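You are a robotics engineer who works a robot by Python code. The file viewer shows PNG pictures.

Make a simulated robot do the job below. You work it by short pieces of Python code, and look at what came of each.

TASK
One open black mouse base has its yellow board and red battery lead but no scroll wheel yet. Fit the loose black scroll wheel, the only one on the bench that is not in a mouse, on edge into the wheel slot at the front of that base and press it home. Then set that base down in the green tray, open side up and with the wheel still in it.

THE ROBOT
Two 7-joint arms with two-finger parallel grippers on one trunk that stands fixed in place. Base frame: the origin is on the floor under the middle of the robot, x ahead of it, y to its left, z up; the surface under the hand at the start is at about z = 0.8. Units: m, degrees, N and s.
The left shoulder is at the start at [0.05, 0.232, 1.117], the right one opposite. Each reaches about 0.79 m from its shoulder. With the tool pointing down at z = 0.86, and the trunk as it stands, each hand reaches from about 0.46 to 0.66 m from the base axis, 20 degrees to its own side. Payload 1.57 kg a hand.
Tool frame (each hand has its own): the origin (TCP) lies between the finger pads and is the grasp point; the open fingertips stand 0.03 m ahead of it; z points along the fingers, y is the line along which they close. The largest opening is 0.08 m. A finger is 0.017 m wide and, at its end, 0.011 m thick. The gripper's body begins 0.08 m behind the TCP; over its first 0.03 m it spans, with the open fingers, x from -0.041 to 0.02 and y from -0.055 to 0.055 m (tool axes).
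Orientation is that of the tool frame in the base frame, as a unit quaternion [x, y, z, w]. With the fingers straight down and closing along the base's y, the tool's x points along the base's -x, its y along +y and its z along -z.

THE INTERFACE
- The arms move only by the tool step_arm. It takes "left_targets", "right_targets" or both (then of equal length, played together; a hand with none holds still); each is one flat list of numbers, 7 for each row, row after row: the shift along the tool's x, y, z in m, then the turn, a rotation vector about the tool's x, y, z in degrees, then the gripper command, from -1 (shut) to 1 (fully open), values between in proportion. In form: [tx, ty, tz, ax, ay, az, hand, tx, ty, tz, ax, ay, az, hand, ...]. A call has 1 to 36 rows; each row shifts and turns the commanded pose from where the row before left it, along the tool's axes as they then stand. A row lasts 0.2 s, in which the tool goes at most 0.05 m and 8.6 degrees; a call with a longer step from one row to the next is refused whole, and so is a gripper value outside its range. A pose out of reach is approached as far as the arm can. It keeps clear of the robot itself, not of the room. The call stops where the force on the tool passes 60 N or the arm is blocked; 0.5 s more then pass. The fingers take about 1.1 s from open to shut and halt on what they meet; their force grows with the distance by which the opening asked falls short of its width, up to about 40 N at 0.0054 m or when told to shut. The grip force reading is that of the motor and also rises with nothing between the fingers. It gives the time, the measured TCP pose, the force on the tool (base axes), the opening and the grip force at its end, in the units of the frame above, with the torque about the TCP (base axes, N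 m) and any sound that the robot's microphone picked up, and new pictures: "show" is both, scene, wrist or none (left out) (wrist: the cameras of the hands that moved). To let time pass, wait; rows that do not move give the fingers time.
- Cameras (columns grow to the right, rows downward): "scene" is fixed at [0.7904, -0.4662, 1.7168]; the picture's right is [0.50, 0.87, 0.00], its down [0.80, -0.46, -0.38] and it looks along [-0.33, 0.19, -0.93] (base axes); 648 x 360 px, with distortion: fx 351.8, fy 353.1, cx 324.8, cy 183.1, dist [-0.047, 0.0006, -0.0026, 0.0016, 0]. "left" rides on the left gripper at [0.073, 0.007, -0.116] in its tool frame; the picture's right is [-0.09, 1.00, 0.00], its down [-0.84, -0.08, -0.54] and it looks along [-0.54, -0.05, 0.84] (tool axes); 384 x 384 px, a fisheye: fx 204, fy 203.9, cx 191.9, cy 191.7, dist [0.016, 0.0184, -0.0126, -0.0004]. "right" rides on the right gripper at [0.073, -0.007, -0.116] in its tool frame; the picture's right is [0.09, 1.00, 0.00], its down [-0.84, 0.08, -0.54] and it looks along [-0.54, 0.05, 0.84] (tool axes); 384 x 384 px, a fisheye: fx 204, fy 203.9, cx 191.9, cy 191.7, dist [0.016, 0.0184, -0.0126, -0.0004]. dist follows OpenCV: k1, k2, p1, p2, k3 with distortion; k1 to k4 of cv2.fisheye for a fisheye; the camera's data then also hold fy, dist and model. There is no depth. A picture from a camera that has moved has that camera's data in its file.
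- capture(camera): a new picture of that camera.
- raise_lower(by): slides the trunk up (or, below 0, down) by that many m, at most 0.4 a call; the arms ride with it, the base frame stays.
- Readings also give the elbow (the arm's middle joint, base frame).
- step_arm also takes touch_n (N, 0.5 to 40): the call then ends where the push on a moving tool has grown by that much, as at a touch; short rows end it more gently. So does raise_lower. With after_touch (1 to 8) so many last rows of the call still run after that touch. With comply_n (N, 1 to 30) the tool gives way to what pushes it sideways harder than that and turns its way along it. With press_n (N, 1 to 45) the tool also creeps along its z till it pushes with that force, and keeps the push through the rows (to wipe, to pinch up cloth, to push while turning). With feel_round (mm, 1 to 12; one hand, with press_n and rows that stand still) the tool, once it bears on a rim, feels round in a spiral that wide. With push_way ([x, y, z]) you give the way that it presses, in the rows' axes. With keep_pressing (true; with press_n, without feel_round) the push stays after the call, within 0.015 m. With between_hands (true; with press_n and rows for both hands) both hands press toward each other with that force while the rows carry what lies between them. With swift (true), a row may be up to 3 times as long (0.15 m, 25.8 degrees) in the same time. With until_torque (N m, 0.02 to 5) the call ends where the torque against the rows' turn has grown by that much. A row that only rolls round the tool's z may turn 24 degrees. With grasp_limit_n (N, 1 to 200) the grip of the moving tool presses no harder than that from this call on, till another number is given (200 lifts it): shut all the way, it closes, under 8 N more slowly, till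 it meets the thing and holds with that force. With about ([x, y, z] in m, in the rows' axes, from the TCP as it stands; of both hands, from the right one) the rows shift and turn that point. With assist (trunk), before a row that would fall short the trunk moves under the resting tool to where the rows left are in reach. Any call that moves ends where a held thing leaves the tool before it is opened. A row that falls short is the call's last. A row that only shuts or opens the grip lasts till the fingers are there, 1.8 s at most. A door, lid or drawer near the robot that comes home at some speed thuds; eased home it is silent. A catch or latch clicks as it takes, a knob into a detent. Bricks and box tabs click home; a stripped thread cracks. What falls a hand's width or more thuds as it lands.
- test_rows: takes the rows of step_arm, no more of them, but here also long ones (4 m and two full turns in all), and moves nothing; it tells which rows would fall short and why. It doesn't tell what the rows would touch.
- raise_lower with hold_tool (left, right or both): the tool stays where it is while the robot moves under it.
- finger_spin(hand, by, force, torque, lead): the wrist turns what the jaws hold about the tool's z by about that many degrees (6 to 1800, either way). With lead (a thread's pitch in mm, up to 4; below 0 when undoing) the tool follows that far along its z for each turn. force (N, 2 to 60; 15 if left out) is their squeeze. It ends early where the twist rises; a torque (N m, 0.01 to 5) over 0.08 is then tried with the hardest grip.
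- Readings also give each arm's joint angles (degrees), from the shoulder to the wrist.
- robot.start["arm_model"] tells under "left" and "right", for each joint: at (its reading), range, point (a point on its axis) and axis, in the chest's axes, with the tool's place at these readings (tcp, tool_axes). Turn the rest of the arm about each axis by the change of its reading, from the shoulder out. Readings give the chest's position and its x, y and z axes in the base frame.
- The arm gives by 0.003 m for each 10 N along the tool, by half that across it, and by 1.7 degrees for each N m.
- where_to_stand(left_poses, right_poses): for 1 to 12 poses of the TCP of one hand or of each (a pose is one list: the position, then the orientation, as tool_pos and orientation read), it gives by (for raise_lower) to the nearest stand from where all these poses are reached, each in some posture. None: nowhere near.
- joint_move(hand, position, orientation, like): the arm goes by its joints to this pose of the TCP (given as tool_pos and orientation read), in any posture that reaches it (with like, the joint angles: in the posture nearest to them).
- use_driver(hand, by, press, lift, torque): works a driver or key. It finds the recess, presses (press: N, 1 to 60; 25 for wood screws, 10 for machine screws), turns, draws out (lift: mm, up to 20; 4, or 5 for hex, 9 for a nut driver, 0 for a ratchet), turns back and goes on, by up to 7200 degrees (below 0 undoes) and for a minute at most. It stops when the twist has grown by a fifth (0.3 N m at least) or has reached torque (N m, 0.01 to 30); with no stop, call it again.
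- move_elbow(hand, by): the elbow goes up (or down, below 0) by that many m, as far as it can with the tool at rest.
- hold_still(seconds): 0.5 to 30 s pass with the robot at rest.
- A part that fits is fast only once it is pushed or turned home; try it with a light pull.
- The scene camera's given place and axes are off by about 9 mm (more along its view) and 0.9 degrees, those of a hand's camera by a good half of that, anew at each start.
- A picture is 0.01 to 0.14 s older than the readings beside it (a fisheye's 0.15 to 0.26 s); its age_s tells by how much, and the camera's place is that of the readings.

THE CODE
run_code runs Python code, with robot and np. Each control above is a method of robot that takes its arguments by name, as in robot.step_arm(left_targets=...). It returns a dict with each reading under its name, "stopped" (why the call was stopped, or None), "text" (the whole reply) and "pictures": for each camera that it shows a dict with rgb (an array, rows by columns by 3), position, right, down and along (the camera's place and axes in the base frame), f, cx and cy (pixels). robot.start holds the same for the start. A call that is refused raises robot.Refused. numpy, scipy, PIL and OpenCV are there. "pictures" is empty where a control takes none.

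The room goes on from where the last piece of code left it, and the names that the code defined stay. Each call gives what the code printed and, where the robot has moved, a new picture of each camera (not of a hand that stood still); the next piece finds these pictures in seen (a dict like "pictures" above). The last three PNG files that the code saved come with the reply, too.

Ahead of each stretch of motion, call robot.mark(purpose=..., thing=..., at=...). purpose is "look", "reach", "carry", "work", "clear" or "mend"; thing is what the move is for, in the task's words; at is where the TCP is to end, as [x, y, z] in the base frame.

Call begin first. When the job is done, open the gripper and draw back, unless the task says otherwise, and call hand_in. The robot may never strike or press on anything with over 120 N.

Request:
begin()

```text
The code runs in /workdir/runs/start0.
clock: 0.0
left_tool_pos: [0.4049, -0.0695, 1.0977]
left_orientation: [-0.001, 1.0, 0.0, 0.001]
left_contact_force: [-1.0, 0.3, 0.6]
left_wrist_torque: [0.01, -0.03, 0.01]
left_opening: 0.0803
left_finger_force: 0.1
left_joint angles: [119.3, -3.6, -91.6, 67.8, -61.5, 97.6, -107.0]
left_elbow: [0.3058, 0.1983, 1.2627]
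right_tool_pos: [0.2917, -0.3503, 1.0886]
right_orientation: [0.0, 1.0, 0.0, 0.0]
right_contact_force: [-0.1, 0.6, 0.5]
right_wrist_torque: [0.01, -0.01, 0.01]
right_opening: 0.0799
right_finger_force: 0.0
right_joint angles: [6.2, 112.9, 20.4, 120.0, -56.4, 99.8, -144.1]
right_elbow: [0.0572, -0.5, 1.2404]
trunk travel left (down, up): [-0.286, 0.157]
chest position: [-0.0008, 0.0001, 1.1163]
chest axes: [[1.0, 0.0, 0.0], [0.0, 1.0, 0.0], [0.0, 0.0, 1.0]]
at 0 s; pictures: scene, right, left
```

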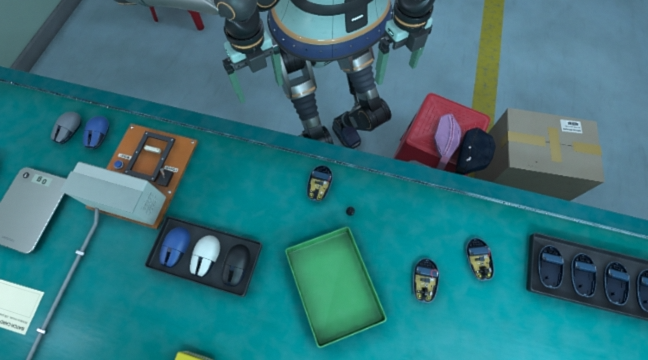

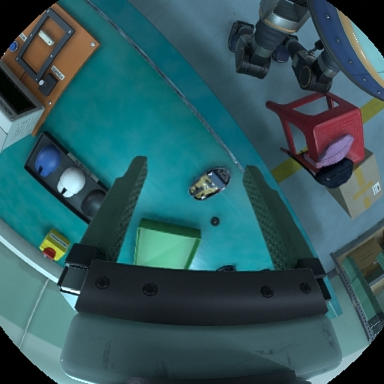

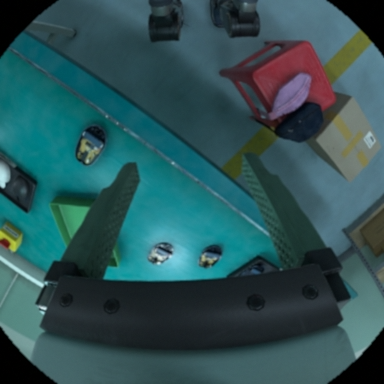

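```python
import cv2, json
from PIL import Image
from scipy.spatial.transform import Rotation as R
print(robot.start.keys())
P=robot.start['pictures']
for k,v in P.items():
    print(k,{a:b for a,b in v.items() if a!='rgb'})
def crop(p,x0,y0,x1,y1,s,name):
    im=Image.fromarray(np.asarray(p['rgb']).astype(np.uint8)).crop((x0,y0,x1,y1))
    im=im.resize((im.width*s,im.height*s),Image.BICUBIC); im.save(name)
crop(P['scene'],270,150,510,360,5,'a.png')
crop(P['right'],165,145,265,245,9,'b.png')
crop(P['left'],50,110,240,290,5,'c.png')
print(robot.start['arm_model'])
```

```text
dict_keys(['stopped', 'text', 'clock', 'left_tool_pos', 'left_orientation', 'left_contact_force', 'left_wrist_torque', 'left_opening', 'left_finger_force', 'left_joint angles', 'left_elbow', 'right_tool_pos', 'right_orientation', 'right_contact_force', 'right_wrist_torque', 'right_opening', 'right_finger_force', 'right_joint angles', 'right_elbow', 'trunk travel left (down, up)', 'chest position', 'chest axes', 'pictures', 'arm_model'])
scene {'position': array([ 0.7904, -0.4662,  1.7168]), 'right': array([0.4998, 0.8661, 0.    ]), 'down': array([ 0.8024, -0.463 , -0.3766]), 'along': array([-0.3262,  0.1882, -0.9264]), 'f': 351.8, 'cx': 324.8, 'cy': 183.1, 'fy': 353.1, 'dist': array([-0.047 ,  0.0006, -0.0026,  0.0016,  0.    ]), 'model': 'radial', 'age_s': 0.058}
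right {'position': array([ 0.2185, -0.3572,  1.2036]), 'right': array([-0.0915,  0.9958,  0.0015]), 'down': array([0.8372, 0.0761, 0.5416]), 'along': array([ 0.5391,  0.0509, -0.8407]), 'f': 204.0, 'cx': 191.9, 'cy': 191.7, 'fy': 203.9, 'dist': array([ 0.016 ,  0.0184, -0.0126, -0.0004]), 'model': 'fisheye', 'age_s': 0.244}
left {'position': array([ 0.332 , -0.0645,  1.2132]), 'right': array([ 8.98e-02,  9.96e-01, -9.00e-04]), 'down': array([ 0.8366, -0.075 ,  0.5426]), 'along': array([ 0.5403, -0.0495, -0.84  ]), 'f': 204.0, 'cx': 191.9, 'cy': 191.7, 'fy': 203.9, 'dist': array([ 0.016 ,  0.0184, -0.0126, -0.0004]), 'model': 'fisheye', 'age_s': 0.185}
{'left': {'at': [119.33, -3.56, -91.64, 67.8, -61.48, 97.62, -107.03], 'range': [[-66.0, 170.0], [-23.0, 147.0], [-147.0, 147.0], [2.0, 144.0], [-164.0, 164.0], [-115.0, 115.0], [-172.0, 172.0]], 'point': [[0.05, 0.1677, 0.0], [0.05, 0.2321, 0.0], [0.1269, 0.2266, 0.0432], [0.3055, 0.1938, 0.1429], [0.3485, 0.1138, 0.1645], [0.405, -0.0697, 0.1904], [0.405, -0.0698, 0.1354]], 'axis': [[0.0, -1.0, 0.0], [-0.4898, 0.0, 0.8718], [-0.8702, 0.0621, -0.4888], [0.4911, 0.0285, -0.8706], [-0.2915, 0.9472, -0.1335], [0.9557, 0.2942, 0.0003], [-0.0005, 0.0007, 1.0]], 'slides': [False, False, False, False, False, False, False], 'tcp': [0.4051, -0.0699, -0.0196], 'tool_axes': [[-1.0, -0.0015, -0.0005], [-0.0015, 1.0, -0.0007], [0.0005, -0.0007, -1.0]]}, 'right': {'at': [6.17, 112.88, 20.42, 120.04, -56.4, 99.8, -144.07], 'range': [[-66.0, 170.0], [-23.0, 147.0], [-147.0, 147.0], [2.0, 144.0], [-164.0, 164.0], [-115.0, 115.0], [-172.0, 172.0]], 'point': [[0.05, -0.1677, 0.0], [0.05, -0.2321, 0.0], [0.0463, -0.3135, 0.0342], [0.0556, -0.5007, 0.1223], [0.1366, -0.4625, 0.1487], [0.2912, -0.3504, 0.1817], [0.2912, -0.3504, 0.1267]], 'axis':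 [[0.0, -1.0, 0.0], [-0.9942, 0.0, -0.1075], [-0.0418, -0.9213, 0.3866], [-0.4397, 0.3644, 0.8209], [0.7976, 0.5786, 0.1703], [-0.5872, 0.8094, 0.0002], [-0.0001, 0.0002, -1.0]], 'slides': [False, False, False, False, False, False, False], 'tcp': [0.2912, -0.3503, -0.0283], 'tool_axes': [[-1.0, -0.0006, 0.0001], [-0.0006, 1.0, 0.0002], [-0.0001, 0.0002, -1.0]]}}
at 0 s; pictures: a.png, b.png, c.png
```

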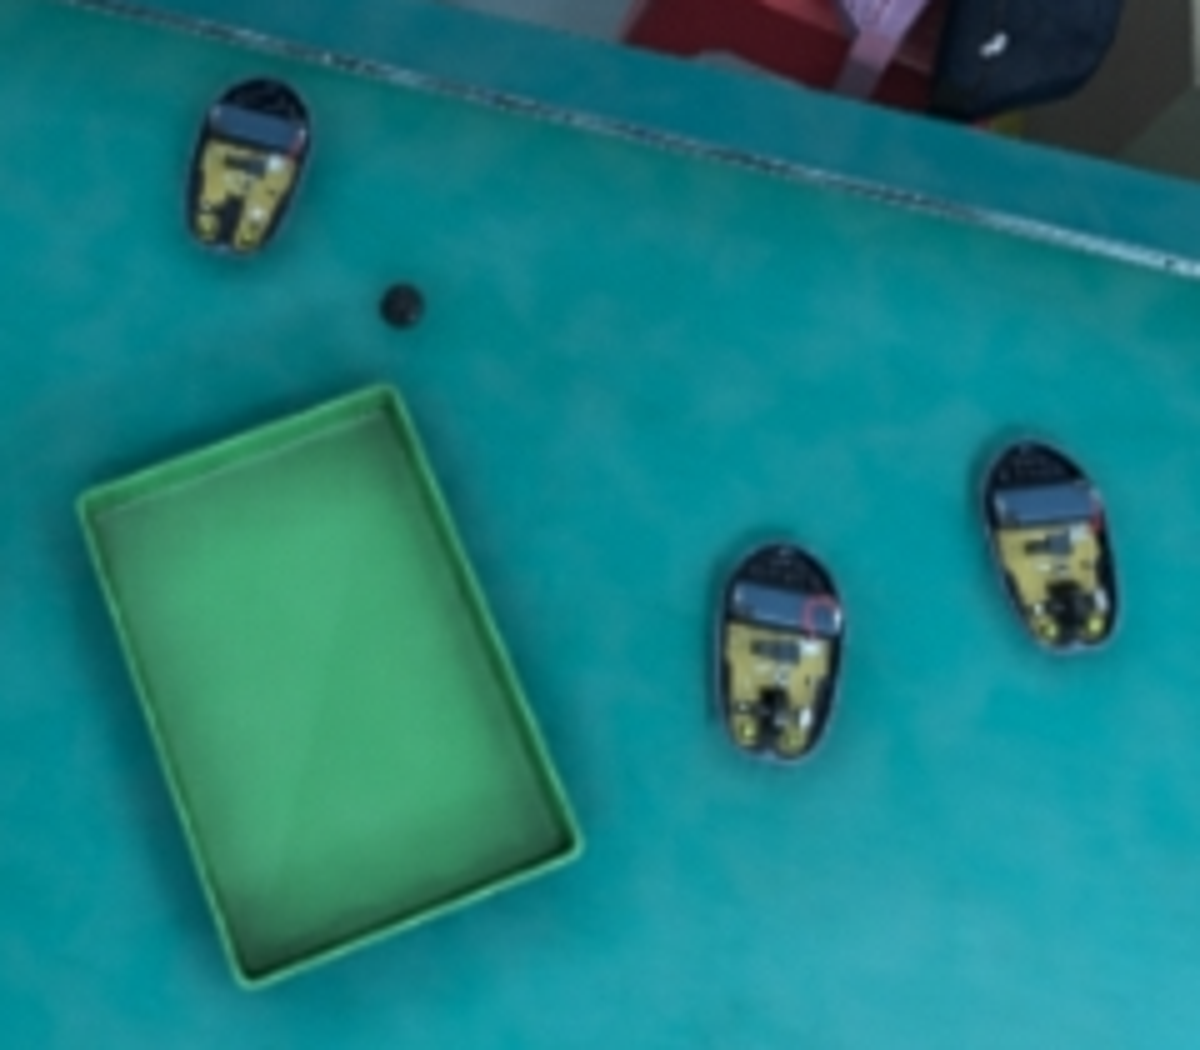

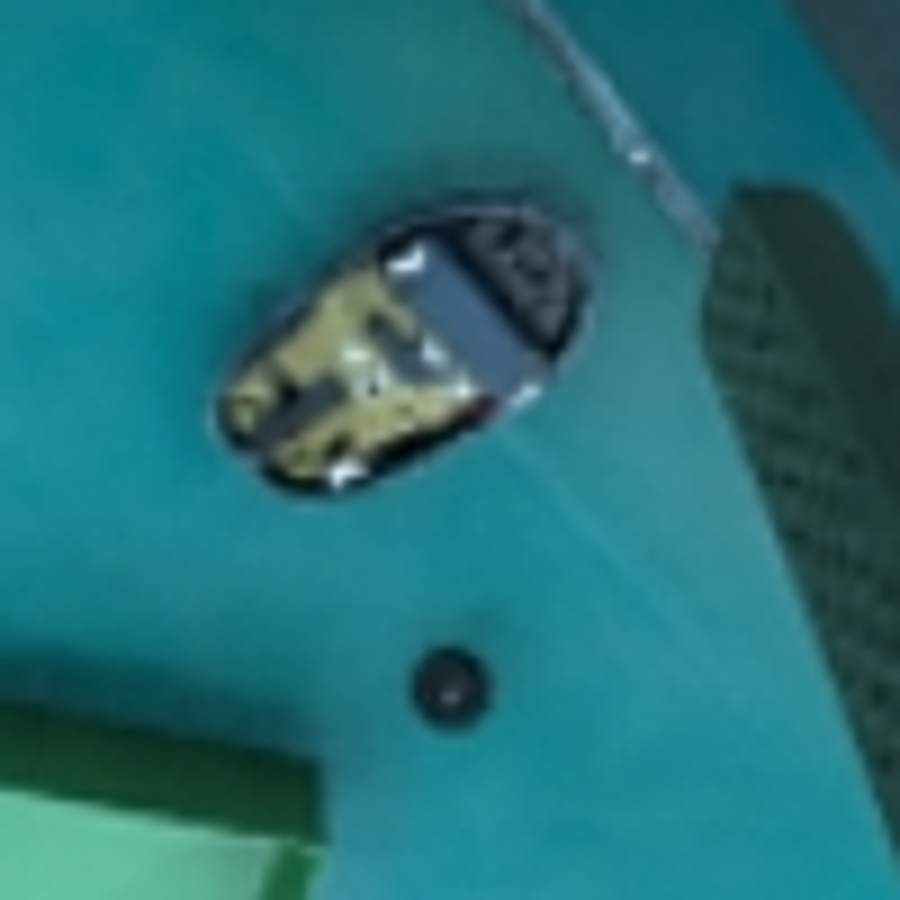

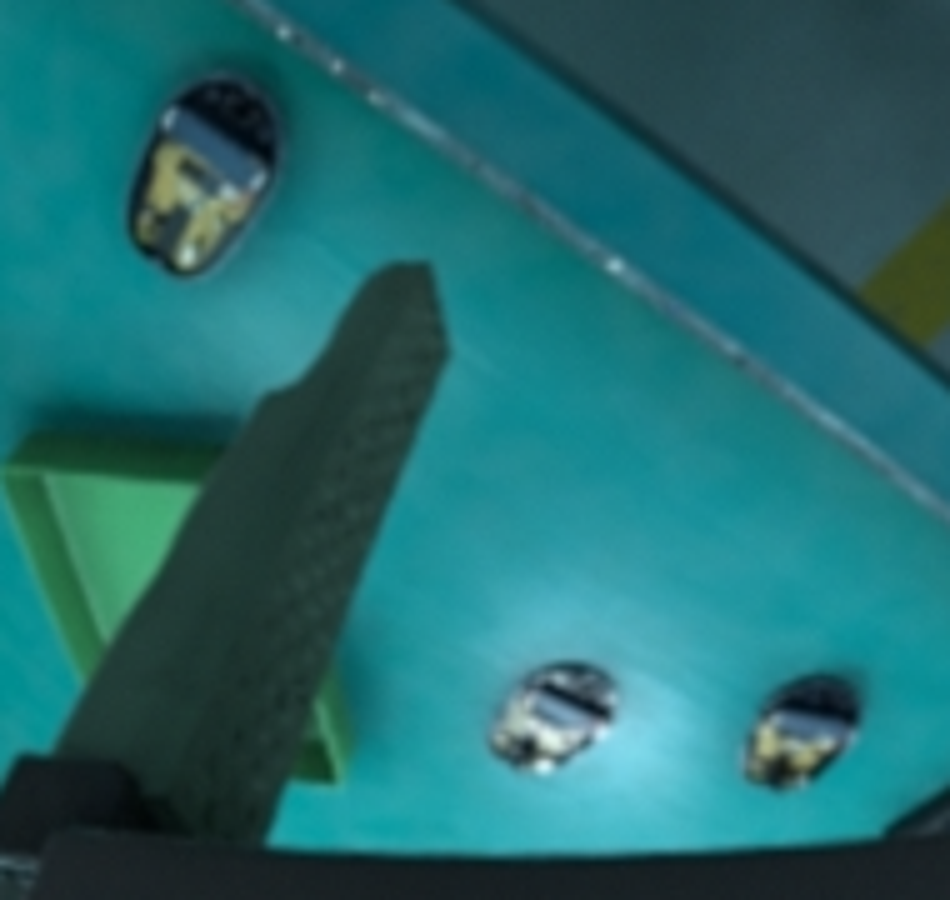

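```python
def ray(p,uv):
    uv=np.array(uv,float).reshape(-1,1,2)
    K=np.array([[p['f'],0,p['cx']],[0,p['fy'],p['cy']],[0,0,1]])
    if p['model']=='fisheye': n=cv2.fisheye.undistortPoints(uv,K,np.array(p['dist']))
    else: n=cv2.undistortPoints(uv,K,np.array(p['dist']))
    n=n.reshape(-1,2)
    d=n[:,:1]*p['right']+n[:,1:]*p['down']+p['along']
    d/=np.linalg.norm(d,axis=1,keepdims=True)
    return d.squeeze()
def onz(p,uv,z):
    d=np.atleast_2d(ray(p,uv)); t=(z-p['position'][2])/d[:,2]
    return (p['position']+d*t[:,None]).squeeze()
def proj(p,X):
    X=np.atleast_2d(np.array(X,float))-p['position']
    C=np.stack([X@p['right'],X@p['down'],X@p['along']],1)
    if p['model']=='fisheye':
        r=np.hypot(C[:,0],C[:,1]); th=np.arctan2(r,C[:,2]); k=p['dist']
        td=th*(1+k[0]*th**2+k[1]*th**4+k[2]*th**6+k[3]*th**8)
        return np.stack([p['f']*td*C[:,0]/r+p['cx'],p['fy']*td*C[:,1]/r+p['cy']],1).squeeze()
    K=np.array([[p['f'],0,p['cx']],[0,p['fy'],p['cy']],[0,0,1]])
    return cv2.projectPoints(C.reshape(-1,1,3),np.zeros(3),np.zeros(3),K,np.array(p['dist']))[0].squeeze()
def tri(obs):
    A=np.zeros((3,3));b=np.zeros(3)
    for p,uv in obs:
        d=ray(p,uv);M=np.eye(3)-np.outer(d,d);A+=M;b+=M@p['position']
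    X=np.linalg.solve(A,b)
    return X,[np.round(proj(p,X)-uv,1) for p,uv in obs]
np.set_printoptions(precision=4,suppress=True)
def c2(x0,y0,s,u,v): return (x0+u/s-0.5,y0+v/s-0.5)
S=lambda u,v:c2(270,150,5,u,v)
Rr=lambda u,v:c2(165,145,9,u,v)
L=lambda u,v:c2(50,110,5,u,v)
print('wheel',tri([(P['scene'],S(402,305)),(P['right'],Rr(451,688))]))
print('slot',tri([(P['scene'],S(230,218)),(P['right'],Rr(300,410)),(P['left'],L(172,230))]))
print('batt',tri([(P['scene'],S(258,128)),(P['right'],Rr(468,325)),(P['left'],L(215,148))]))
for z in (0.8,):
  print('wheel',onz(P['scene'],S(402,305),z),onz(P['right'],Rr(451,688),z))
  print('base front/rear',onz(P['scene'],[S(222,252),S(270,78)],z+.01),onz(P['right'],[Rr(245,460),Rr(565,235)],z+.01),onz(P['left'],[L(155,268),L(240,75)],z+.01))
  print('tray',onz(P['scene'],[S(80,500),S(392,385),S(582,852),S(245,990)],z+.03))
  print('others',onz(P['scene'],[S(780,650),S(1050,545)],z+.01))
def avg(cam,n=8):
    ims=[]
    for i in range(n):
        p=robot.capture(camera=cam)['pictures'][cam]; ims.append(np.asarray(p['rgb'],float))
    p=dict(p); p['rgb']=np.mean(ims,0); return p
sc0=avg('scene'); r0=avg('right'); l0=avg('left')
def cropg(p,x0,y0,x1,y1,s,name,g=0.6):
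    a=np.asarray(p['rgb'],np.float32)[y0:y1,x0:x1]
    a=cv2.resize(a,None,fx=s,fy=s,interpolation=cv2.INTER_LANCZOS4).clip(0,255)
    a=255*(a/255)**g
    Image.fromarray(a.astype(np.uint8)).save(name)
cropg(sc0,295,158,370,225,14,'a.png')
cropg(sc0,405,230,505,310,12,'b.png')
cropg(r0,180,160,240,235,14,'c.png')
```

```text
wheel (array([ 0.5698, -0.2612,  0.7923]), [array([-0.6,  0.4]), array([0.8, 0.1])])
slot (array([ 0.4739, -0.3224,  0.804 ]), [array([-2.8, -1.6]), array([-1.4,  1.7]), array([3.8, 0.4])])
batt (array([ 0.4381, -0.2839,  0.8126]), [array([-2.8, -1.5]), array([-1.,  1.]), array([3.7, 1.2])])
wheel [ 0.5715 -0.2608  0.8   ] [ 0.5628 -0.2651  0.8   ]
base front/rear [[ 0.499  -0.3324  0.81  ]
 [ 0.4216 -0.2577  0.81  ]] [[ 0.4817 -0.3328  0.81  ]
 [ 0.4095 -0.2616  0.81  ]] [[ 0.487  -0.345   0.81  ]
 [ 0.4045 -0.2724  0.81  ]]
tray [[ 0.5853 -0.463   0.83  ]
 [ 0.613  -0.2947  0.83  ]
 [ 0.853  -0.3354  0.83  ]
 [ 0.8254 -0.5035  0.83  ]]
others [[ 0.8248 -0.1931  0.81  ]
 [ 0.8531 -0.0409  0.81  ]]
at 0 s; pictures: a.png, b.png, c.png
```

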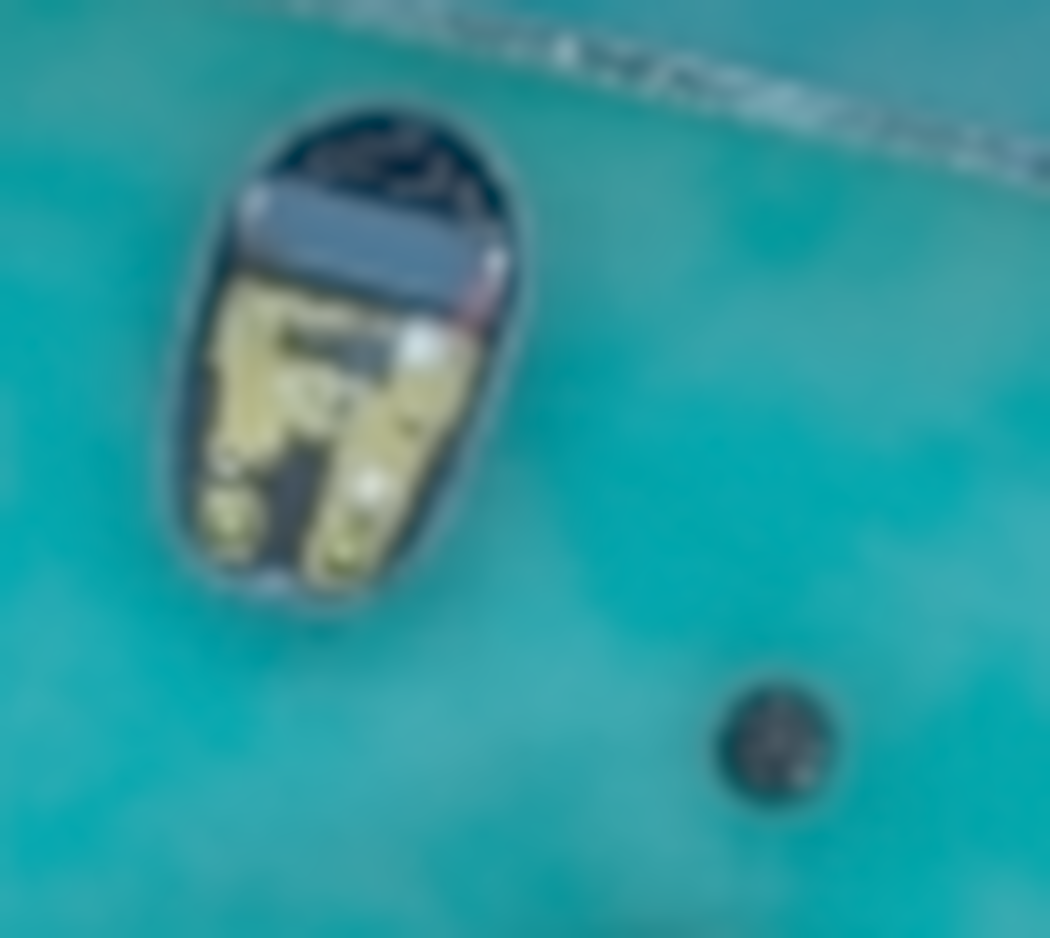

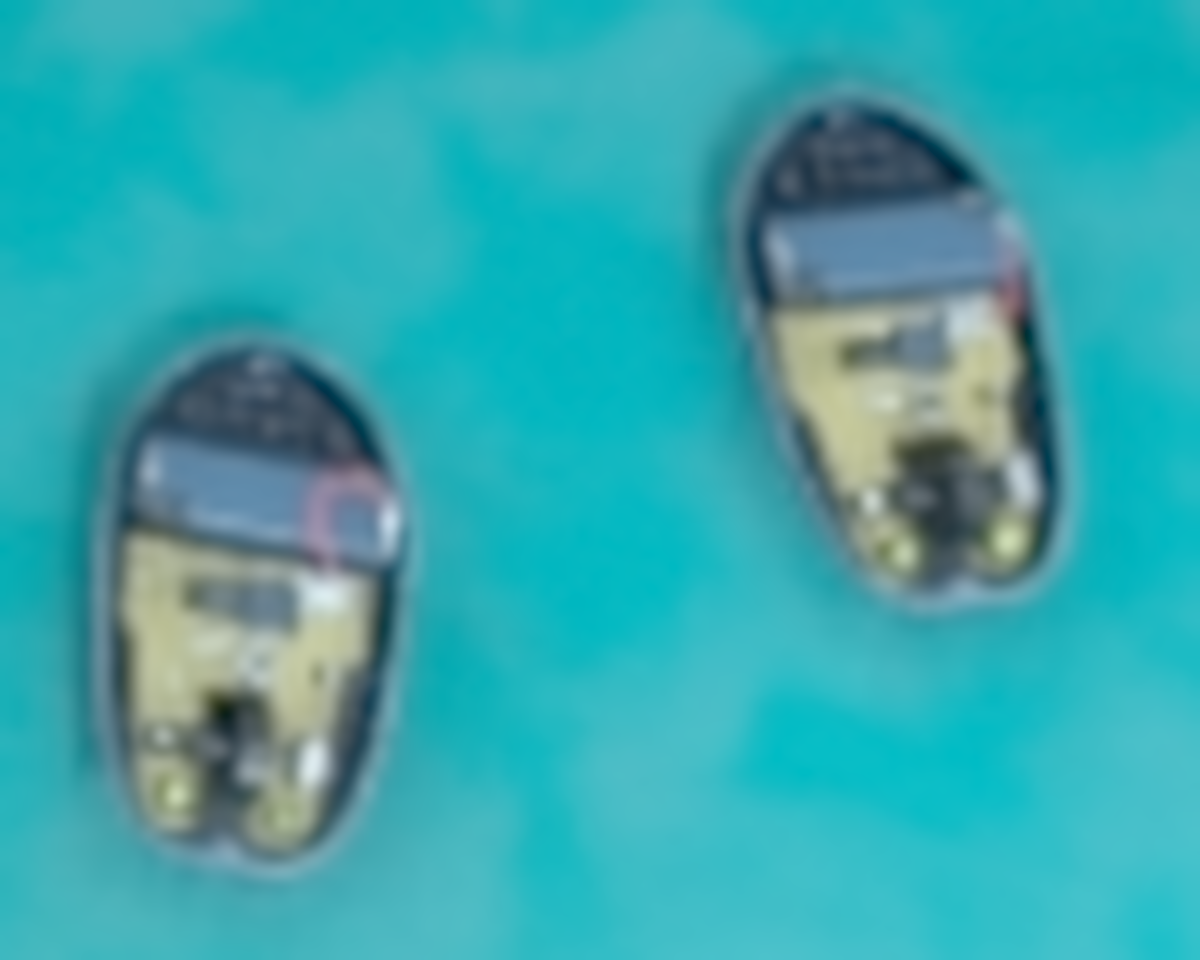

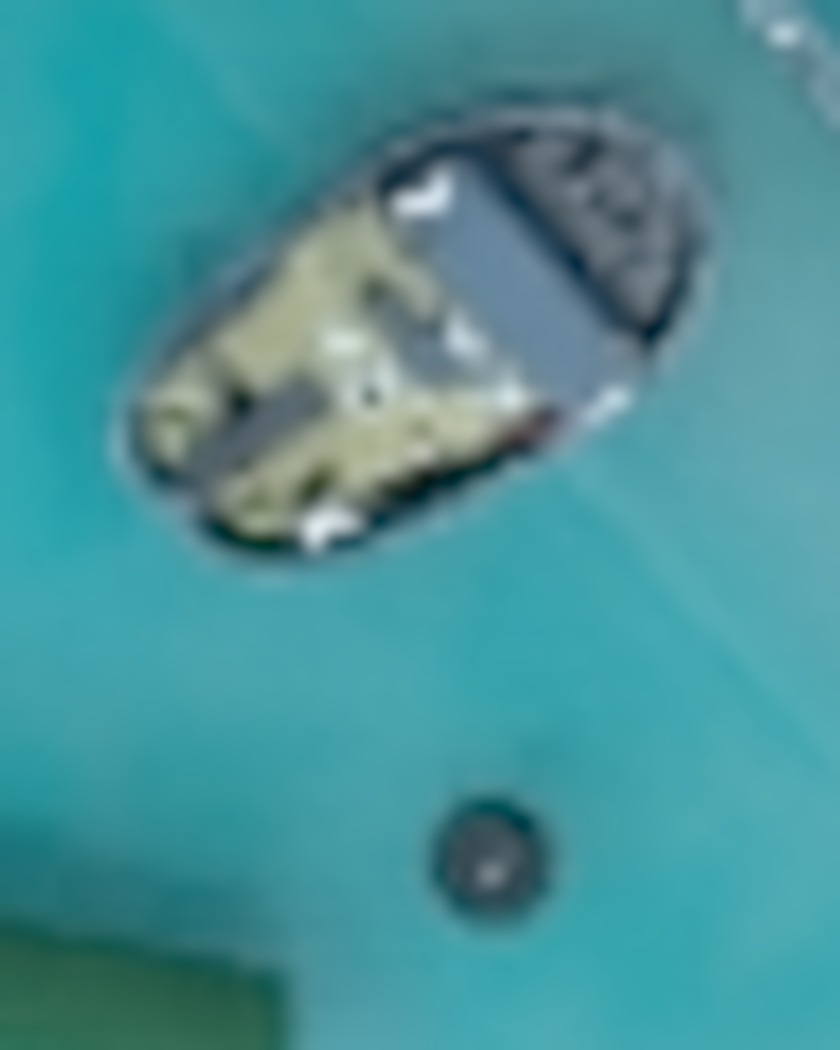

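```python
cropg(r0,0,0,384,384,3,'a.png',0.7)
cropg(l0,0,0,384,384,3,'b.png',0.7)
cropg(sc0,205,0,445,120,6,'c.png',0.7)
for s in (-1,1):
    for x in (-.0085,0,.0085):
        X=np.array(robot.start['right_tool_pos'])+R.from_quat(robot.start['right_orientation']).apply([x,s*.04,.03])
        print(s,x,proj(r0,X)*3+1.5)
```

```text
-1 -0.0085 [428.8307 530.4496]
-1 0 [427.9591 502.653 ]
-1 0.0085 [427.2485 473.5442]
1 -0.0085 [716.6247 553.1524]
1 0 [722.9111 526.526 ]
1 0.0085 [729.3124 498.6571]
at 0 s; pictures: a.png, b.png, c.png
```

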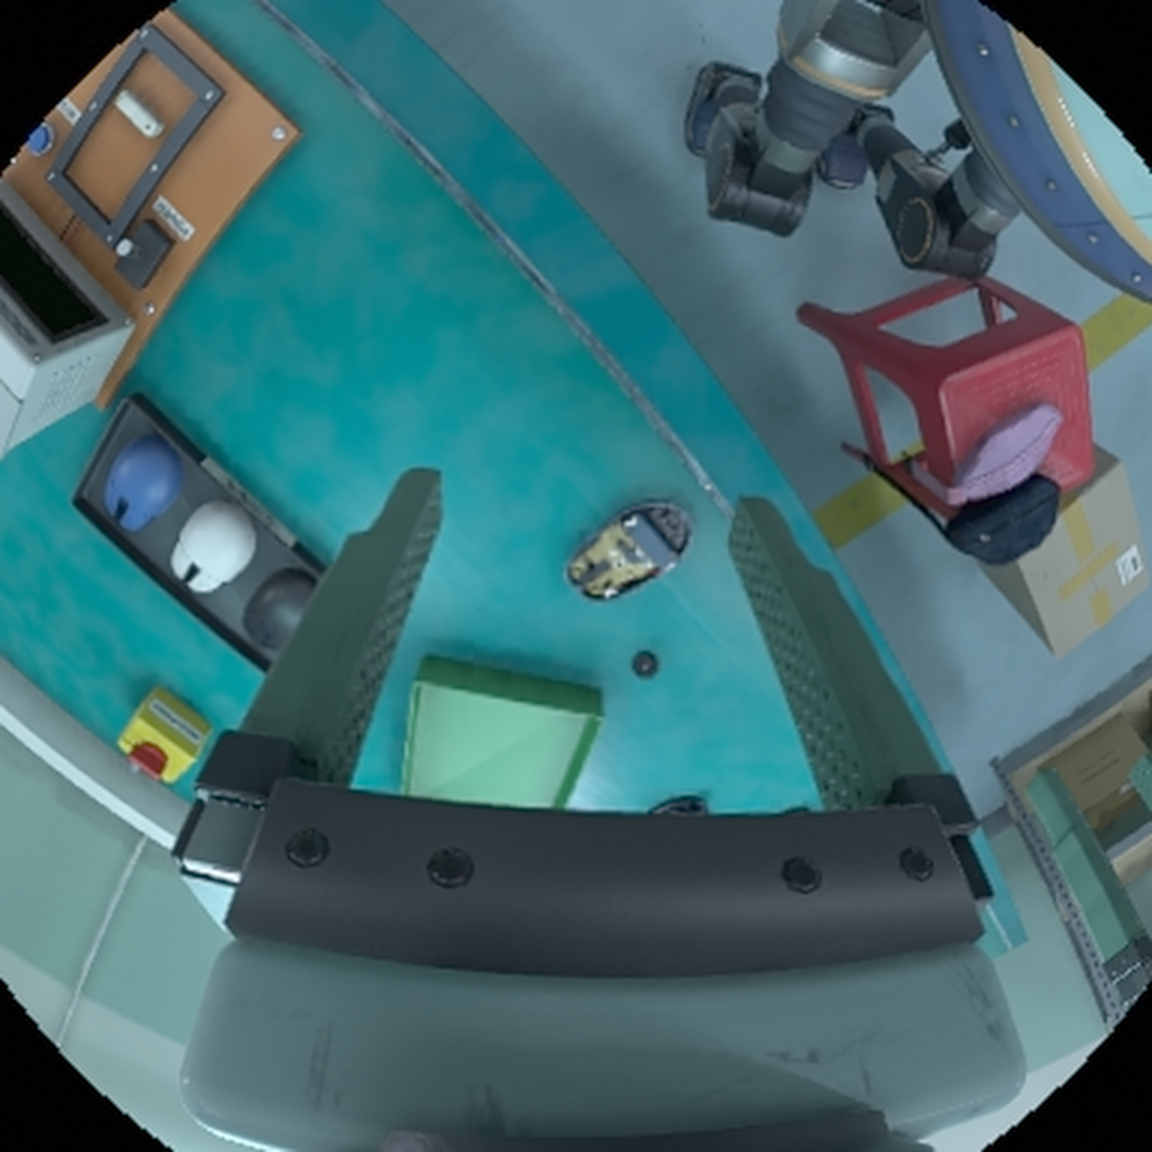

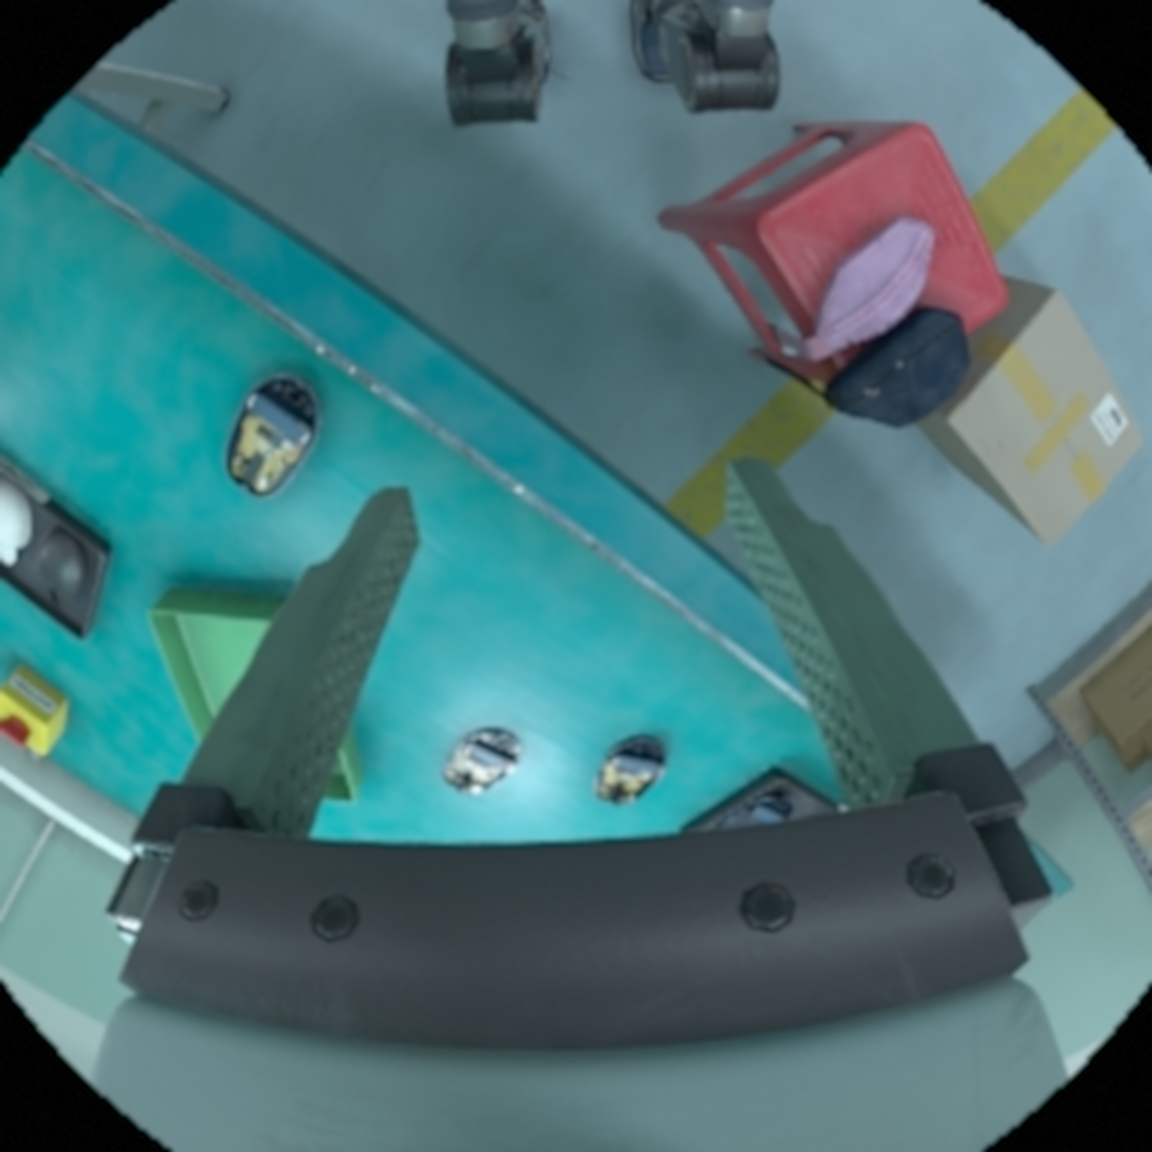

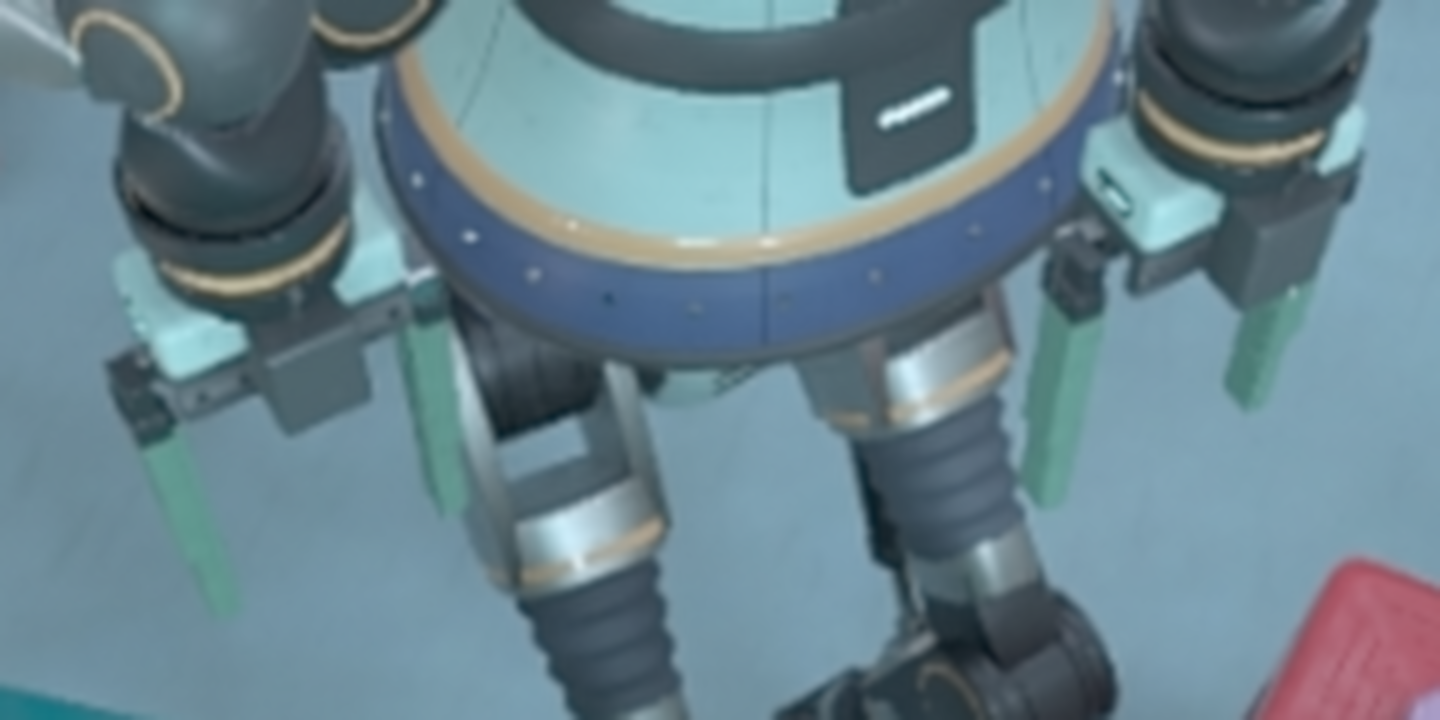

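```python
from scipy.optimize import least_squares
from scipy.spatial.transform import Slerp
AM=robot.start['arm_model']
st=dict(robot.start)
def pose(h,s=None):
    s=s or st
    return np.array(s[h+'_tool_pos'],float),R.from_quat(s[h+'_orientation'])
def fk(h,q,chest=None):
    m=AM[h]; Rm=np.eye(3); t=np.zeros(3); pts=[]
    for i in range(7):
        a=np.array(m['axis'][i]);a=a/np.linalg.norm(a);p=np.array(m['point'][i])
        pts.append(Rm@p+t)
        Ri=R.from_rotvec(a*np.radians(q[i]-m['at'][i])).as_matrix()
        t=Rm@(p-Ri@p)+t; Rm=Rm@Ri
    c=np.array(st['chest position']) if chest is None else np.array(chest)
    return Rm@np.array(m['tcp'])+t+c,R.from_matrix(Rm@np.array(m['tool_axes']).T),np.array(pts)+c
def ik(h,p,r,q0=None,chest=None,w=1e-5):
    m=AM[h]; rg=np.array(m['range']); q0=np.array(st[h+'_joint angles'] if q0 is None else q0,float)
    q0=np.clip(q0,rg[:,0]+2.1,rg[:,1]-2.1)
    def f(q):
        a,b,_=fk(h,q,chest); return np.r_[a-p,0.2*(b*r.inv()).as_rotvec(),w*(q-q0)]
    s=least_squares(f,q0,bounds=(rg[:,0]+2,rg[:,1]-2))
    return s.x,np.linalg.norm(s.fun[:6])
def ori(z,y):
    z=np.array(z,float);z/=np.linalg.norm(z);y=np.array(y,float);y-=z*(y@z);y/=np.linalg.norm(y)
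    return R.from_matrix(np.stack([np.cross(y,z),y,z],1))
def down(yaw,tilt=0):
    # yaw: heading of tool -x ; tilt>0: fingers lean toward the heading
    return R.from_euler('z',yaw,degrees=True)*R.from_euler('y',-tilt,degrees=True)*R.from_quat([0,1,0,0])
def g(w): return float(np.clip(w/0.04-1,-1,1))
grip={'left':1.0,'right':1.0}
def torows(p0,r0,seq):
    rows=[]
    for p,r,gg in seq:
        rows+= list(r0.inv().apply(p-p0))+list(np.degrees((r0.inv()*r).as_rotvec()))+[gg]
        p0,r0=p,r
    return [float(x) for x in rows]
def line(p0,r0,g0,p1,r1,g1,n=None,v=0.03,w=7.5,via=None,ease=True):
    p1=np.array(p1,float)
    ang=np.degrees((r0.inv()*r1).magnitude())
    cps=[p0]+[np.array(x,float) for x in (via or [])]+[p1]
    def bez(s):
        c=list(cps)
        while len(c)>1: c=[a*(1-s)+b*s for a,b in zip(c,c[1:])]
        return c[0]
    ss=np.linspace(0,1,201);pp=np.array([bez(s) for s in ss]);cl=np.r_[0,np.cumsum(np.linalg.norm(np.diff(pp,axis=0),axis=1))]
    k=1.25 if ease else 1
    n=n or max(2,int(np.ceil(k*max(cl[-1]/v,ang/w))))
    sl=Slerp([0,1],R.concatenate([r0,r1]));out=[]
    for i in range(1,n+1):
        t=i/n; s=0.5*t+0.5*(3*t*t-2*t**3) if ease else t
        u=np.interp(s*cl[-1],cl,ss) if cl[-1]>1e-9 else s
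        out.append((bez(u),sl(min(s,1)),g0+(g1-g0)*s))
    return out
def rep(h):
    p,r=pose(h)
    print(h,'t',st['clock'],'stop',st['stopped'],'pos',p,'z',r.as_matrix()[:,2],'y',r.as_matrix()[:,1],'F',st[h+'_contact_force'],'T',st[h+'_wrist_torque'],'open',st[h+'_opening'],st[h+'_finger_force'],'q',st[h+'_joint angles'],'chest',st['chest position'])
def run(h,seq,test=False,**kw):
    rows=torows(*pose(h),seq)
    if test: 
        print(robot.test_rows(**{h+'_targets':rows})['text']);return
    r=robot.step_arm(**{h+'_targets':rows},**kw); st.update(r); grip[h]=seq[-1][2]; rep(h); return r
def go(h,p,r=None,gg=None,test=False,n=None,v=0.03,via=None,**kw):
    p0,r0=pose(h)
    return run(h,line(p0,r0,grip[h],p,r0 if r is None else r,grip[h] if gg is None else gg,n=n,v=v,via=via),test,**kw)
print(pose('right')[0],st['right_orientation'])
for h,p,r in [('right',[.567,-.262,.83],down(0)),('right',[.567,-.262,.83],down(-45)),('right',[.567,-.262,.83],down(45)),('right',[.475,-.322,.85],down(-44)),('right',[.68,-.39,.84],down(-20,30)),
   ('left',[.456,-.303,.84],down(-44,40)),('left',[.55,-.246,.83],down(-44,50))]:
    print(h,p,ik(h,np.array(p),r))
go('right',[.47,-.295,.93],down(0),test=True)
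go('right',[.567,-.262,.83],down(0),test=True)
```

```text
[ 0.2917 -0.3503  1.0886] [0.0, 1.0, 0.0, 0.0]
right [0.567, -0.262, 0.83] (array([ -64.    ,  145.    ,   34.2719,   83.5369,  -60.2161,   46.3871,
       -151.0911]), np.float64(0.055324631427052816))
right [0.567, -0.262, 0.83] (array([ -64.    ,  145.    ,   34.2731,   83.5417,  -60.2146,   46.3888,
       -106.0912]), np.float64(0.05530843294636577))
right [0.567, -0.262, 0.83] (array([ -64.    ,  145.    ,   36.0977,   92.2687,  -80.9477,   44.2364,
       -170.    ]), np.float64(0.07070186166029463))
right [0.475, -0.322, 0.85] (array([ -57.7707,  141.9785,   25.7356,   89.7986,  -57.5054,   51.8326,
       -110.3847]), np.float64(2.789118801287851e-06))
right [0.68, -0.39, 0.84] (array([ -64.    ,  145.    ,   21.7911,   73.4221,  -78.1459,   22.1934,
       -125.0465]), np.float64(0.064530635347729))
left [0.456, -0.303, 0.84] (array([  68.1916,  -21.    ,  -90.0158,   60.2672, -140.1499,   51.5154,
       -132.5635]), np.float64(0.029028659305141202))
left [0.55, -0.246, 0.83] (array([  76.1834,  -20.9934, -105.7441,   43.7595, -127.0121,   30.5764,
       -133.273 ]), np.float64(1.2601495453478009e-05))
every row is in reach
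right hand would fall short: row 14, 15, 16, 17 (row 14: joint 1, 2 at its end (1 is at the shoulder); short by 0.009 m and 0.0 degrees; another posture of the arm reaches the last pose; with assist the robot looks for a place from which the rows are in reach)
at 0 s; pictures: scene
```

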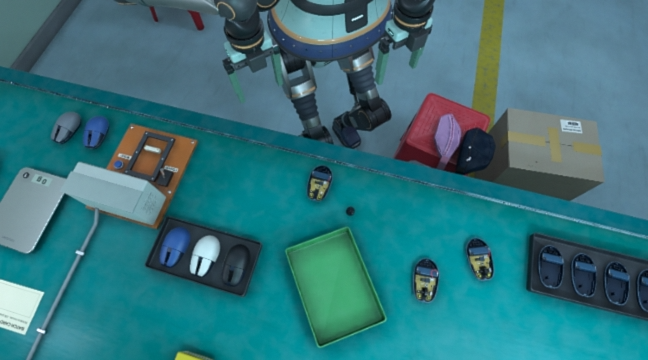

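```python
rng=np.random.default_rng(0)
def allik(h,p,r,n=25,chest=None,top=3):
    rg=np.array(AM[h]['range']);out=[]
    for i in range(n):
        q,e=ik(h,np.array(p),r,rng.uniform(rg[:,0],rg[:,1]),chest,w=1e-6)
        if e<5e-4:
            out.append((min((q-rg[:,0]).min(),(rg[:,1]-q).min()),q))
    out.sort(key=lambda a:-a[0])
    for m,q in out[:top]: print('   ',round(m),q.round(0),'elbow',fk(h,q,chest)[2][3].round(2))
    return out
def tcp_from_tip(tip,r,off=(0,0,.03)): return np.array(tip)-r.apply(off)
W=np.array([.567,-.262,.8]);SL=np.array([.475,-.322,.815])
for name,h,tip,r in [('pick0','right',W,down(0)),('pick-45','right',W,down(-45)),('pick45','right',W,down(45)),('pick tilt60','right',W,down(46,60)),('ins','right',SL,down(-44)),('ins -30','right',SL,down(46,-30)),('ins -45','right',SL,down(46,-45)),('Lins','left',SL,down(-44,30)),('Lpick','left',W,down(-44,45))]:
    print(name); allik(h,tcp_from_tip(tip,r),r,n=14)
```

```text
pick0
    19 [  86.   32.  -99.   59.  -87.   79. -153.] elbow [ 0.31 -0.37  1.09]
    18 [  73.   31.  -72.   59. -107.   90. -154.] elbow [ 0.3  -0.37  1.05]
    15 [  63.   26.  -48.   59.   54. -100.   21.] elbow [ 0.3  -0.35  1.  ]
pick-45
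    36 [  86.   32.  -99.   59.  -87.   79. -108.] elbow [ 0.31 -0.37  1.1 ]
    36 [  92.   31. -111.   59.  102.  -73.   71.] elbow [ 0.31 -0.37  1.12]
    12 [  59.   23.  -39.   59. -135.  103. -117.] elbow [ 0.3  -0.33  0.99]
pick45
    37 [  86.   32. -100.   59.   93.  -78.  -18.] elbow [ 0.31 -0.37  1.1 ]
    30 [ 79.  32. -84.  59.  82. -85. -18.] elbow [ 0.3  -0.37  1.07]
    10 [ 82.  32. -91.  59. -93.  82. 162.] elbow [ 0.31 -0.37  1.08]
pick tilt60
    60 [ 56.  64. -82.  84. -35.  23. 101.] elbow [ 0.17 -0.49  1.04]
    59 [ 42.  62. -60.  84. -54.  28. 113.] elbow [ 0.16 -0.48  1.01]
    39 [  75.   63. -108.   84.   -5.   20.   79.] elbow [ 0.19 -0.49  1.07]
ins
    29 [ 77.  56. -83.  90.  83. -86.  78.] elbow [ 0.23 -0.46  1.08]
    3 [-57. 144.  22.  90. 126. -49.  68.] elbow [ 0.26 -0.4   1.23]
    2 [-57. 145.  22.  90. 127. -49.  67.] elbow [ 0.26 -0.4   1.23]
ins -30
    7 [  82.   31.  -94.   62.   80. -108.  -15.] elbow [ 0.31 -0.37  1.08]
    6 [  90.   29. -112.   62.  -87.  100.  166.] elbow [ 0.32 -0.36  1.11]
    3 [  78.   31.  -87.   62.   74. -112.  -16.] elbow [ 0.31 -0.37  1.06]
ins -45
    7 [  87.   13. -123.   38.  -82.  108.  156.] elbow [ 0.34 -0.28  1.09]
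    4 [ 91. -15. 143.  38.   7.  90. 133.] elbow [ 0.34 -0.17  1.11]
    3 [  84.   14. -113.   38.  -91.  112.  156.] elbow [ 0.34 -0.29  1.08]
Lins
Lpick
at 0 s; pictures: none, as the robot has not moved
```

```python
p1=np.array([.50,-.30,.905]); r1=down(-25)
q,e=ik('right',p1,r1,[75,45,-80,80,-90,85,-130]);print(q,e)
robot.mark(purpose='reach',thing='loose black scroll wheel',at=[.567,-.262,.832])
r=robot.joint_move(hand='right',position=p1.tolist(),orientation=r1.as_quat().tolist(),like=q.tolist()); st.update(r); print(r['text'])
v1=avg('right',6); v1['pose']=pose('right'); r0['pose']=pose('right',robot.start)
cropg(v1,110,70,290,250,6,'a.png',0.6)
```

```text
[  83.309    49.6621  -80.2227   84.503   -94.7612   94.2113 -120.7044] 6.297380529862663e-07
clock: 3.3
left_tool_pos: [0.4047, -0.0696, 1.0978]
left_orientation: [-0.001, 1.0, 0.0, 0.001]
left_contact_force: [0.6, 0.4, 0.3]
left_wrist_torque: [0.01, -0.01, 0.0]
left_opening: 0.0803
left_finger_force: 0.2
left_joint angles: [119.3, -3.6, -91.6, 67.8, -61.5, 97.6, -107.0]
left_elbow: [0.3058, 0.1983, 1.2627]
right_tool_pos: [0.5003, -0.3007, 0.906]
right_orientation: [0.219, 0.976, -0.001, 0.0]
right_contact_force: [0.0, -0.1, 0.4]
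right_wrist_torque: [0.0, 0.0, -0.01]
right_opening: 0.0799
right_finger_force: 0.0
right_joint angles: [82.3, 49.6, -78.9, 84.7, -95.5, 94.8, -120.4]
right_elbow: [0.2519, -0.4439, 1.0949]
trunk travel left (down, up): [-0.286, 0.157]
chest position: [-0.0009, 0.0001, 1.1165]
chest axes: [[1.0, 0.0, 0.0001], [0.0, 1.0, 0.0], [-0.0001, 0.0, 1.0]]
at 3 s; pictures: scene, right, a.png
```

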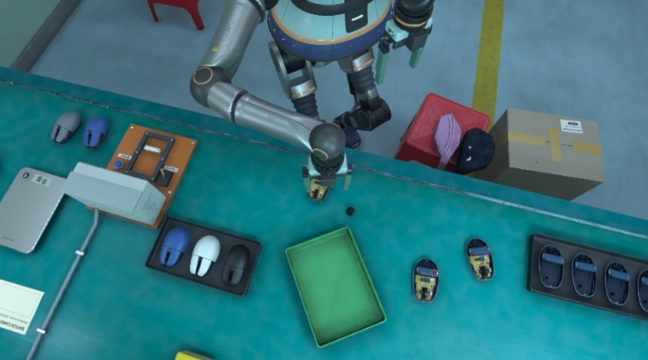

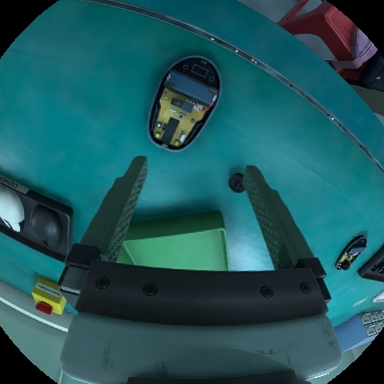

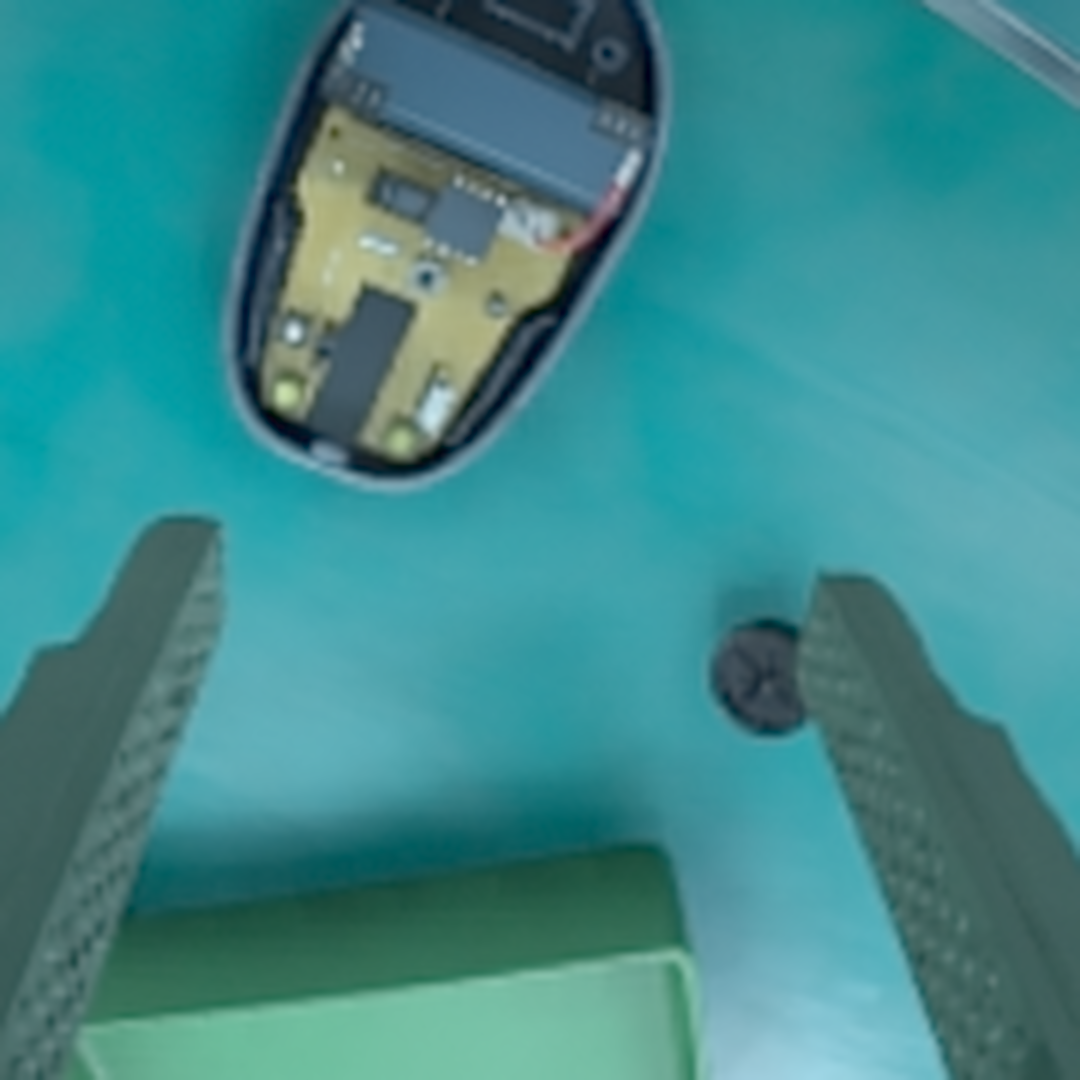

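```python
v1=avg('right',20); v1['pose']=pose('right')
cropg(v1,140,50,230,160,10,'a.png',0.5)
cropg(v1,145,105,200,155,20,'b.png',0.5)
def crops(p,x0,y0,x1,y1,s,name,lo=0,hi=100,g=0.8):
    a=np.asarray(p['rgb'],np.float32)[y0:y1,x0:x1]
    a=cv2.resize(a,None,fx=s,fy=s,interpolation=cv2.INTER_LANCZOS4)
    a=255*(((a-lo)/(hi-lo)).clip(0,1))**g
    Image.fromarray(a.astype(np.uint8)).save(name)
crops(v1,220,165,256,201,25,'c.png',0,110)
V=lambda u,v:c2(110,70,6,u,v)
print(tri([(v1,V(770,680)),(r0,Rr(451,692))]))
R2=lambda u,v:c2(180,160,14,u,v)
print('screw',tri([(v1,V(427,278)),(r0,R2(370,392))]))
c=onz(v1,[V(363,285),V(417,307),V(355,442),V(305,425)],.805);print(c,np.linalg.norm(c-np.roll(c,1,0),axis=1))
```

```text
(array([ 0.58  , -0.2628,  0.7843]), [array([ 0.9, -1.6]), array([-0.7,  0.5])])
screw (array([ 0.4697, -0.302 ,  0.7911]), [array([ 1.3, -1.7]), array([-0.9,  0.4])])
[[ 0.4657 -0.3134  0.805 ]
 [ 0.4729 -0.306   0.805 ]
 [ 0.4927 -0.326   0.805 ]
 [ 0.4863 -0.3334  0.805 ]] [0.0287 0.0103 0.0282 0.0098]
at 3 s; pictures: a.png, b.png, c.png
```

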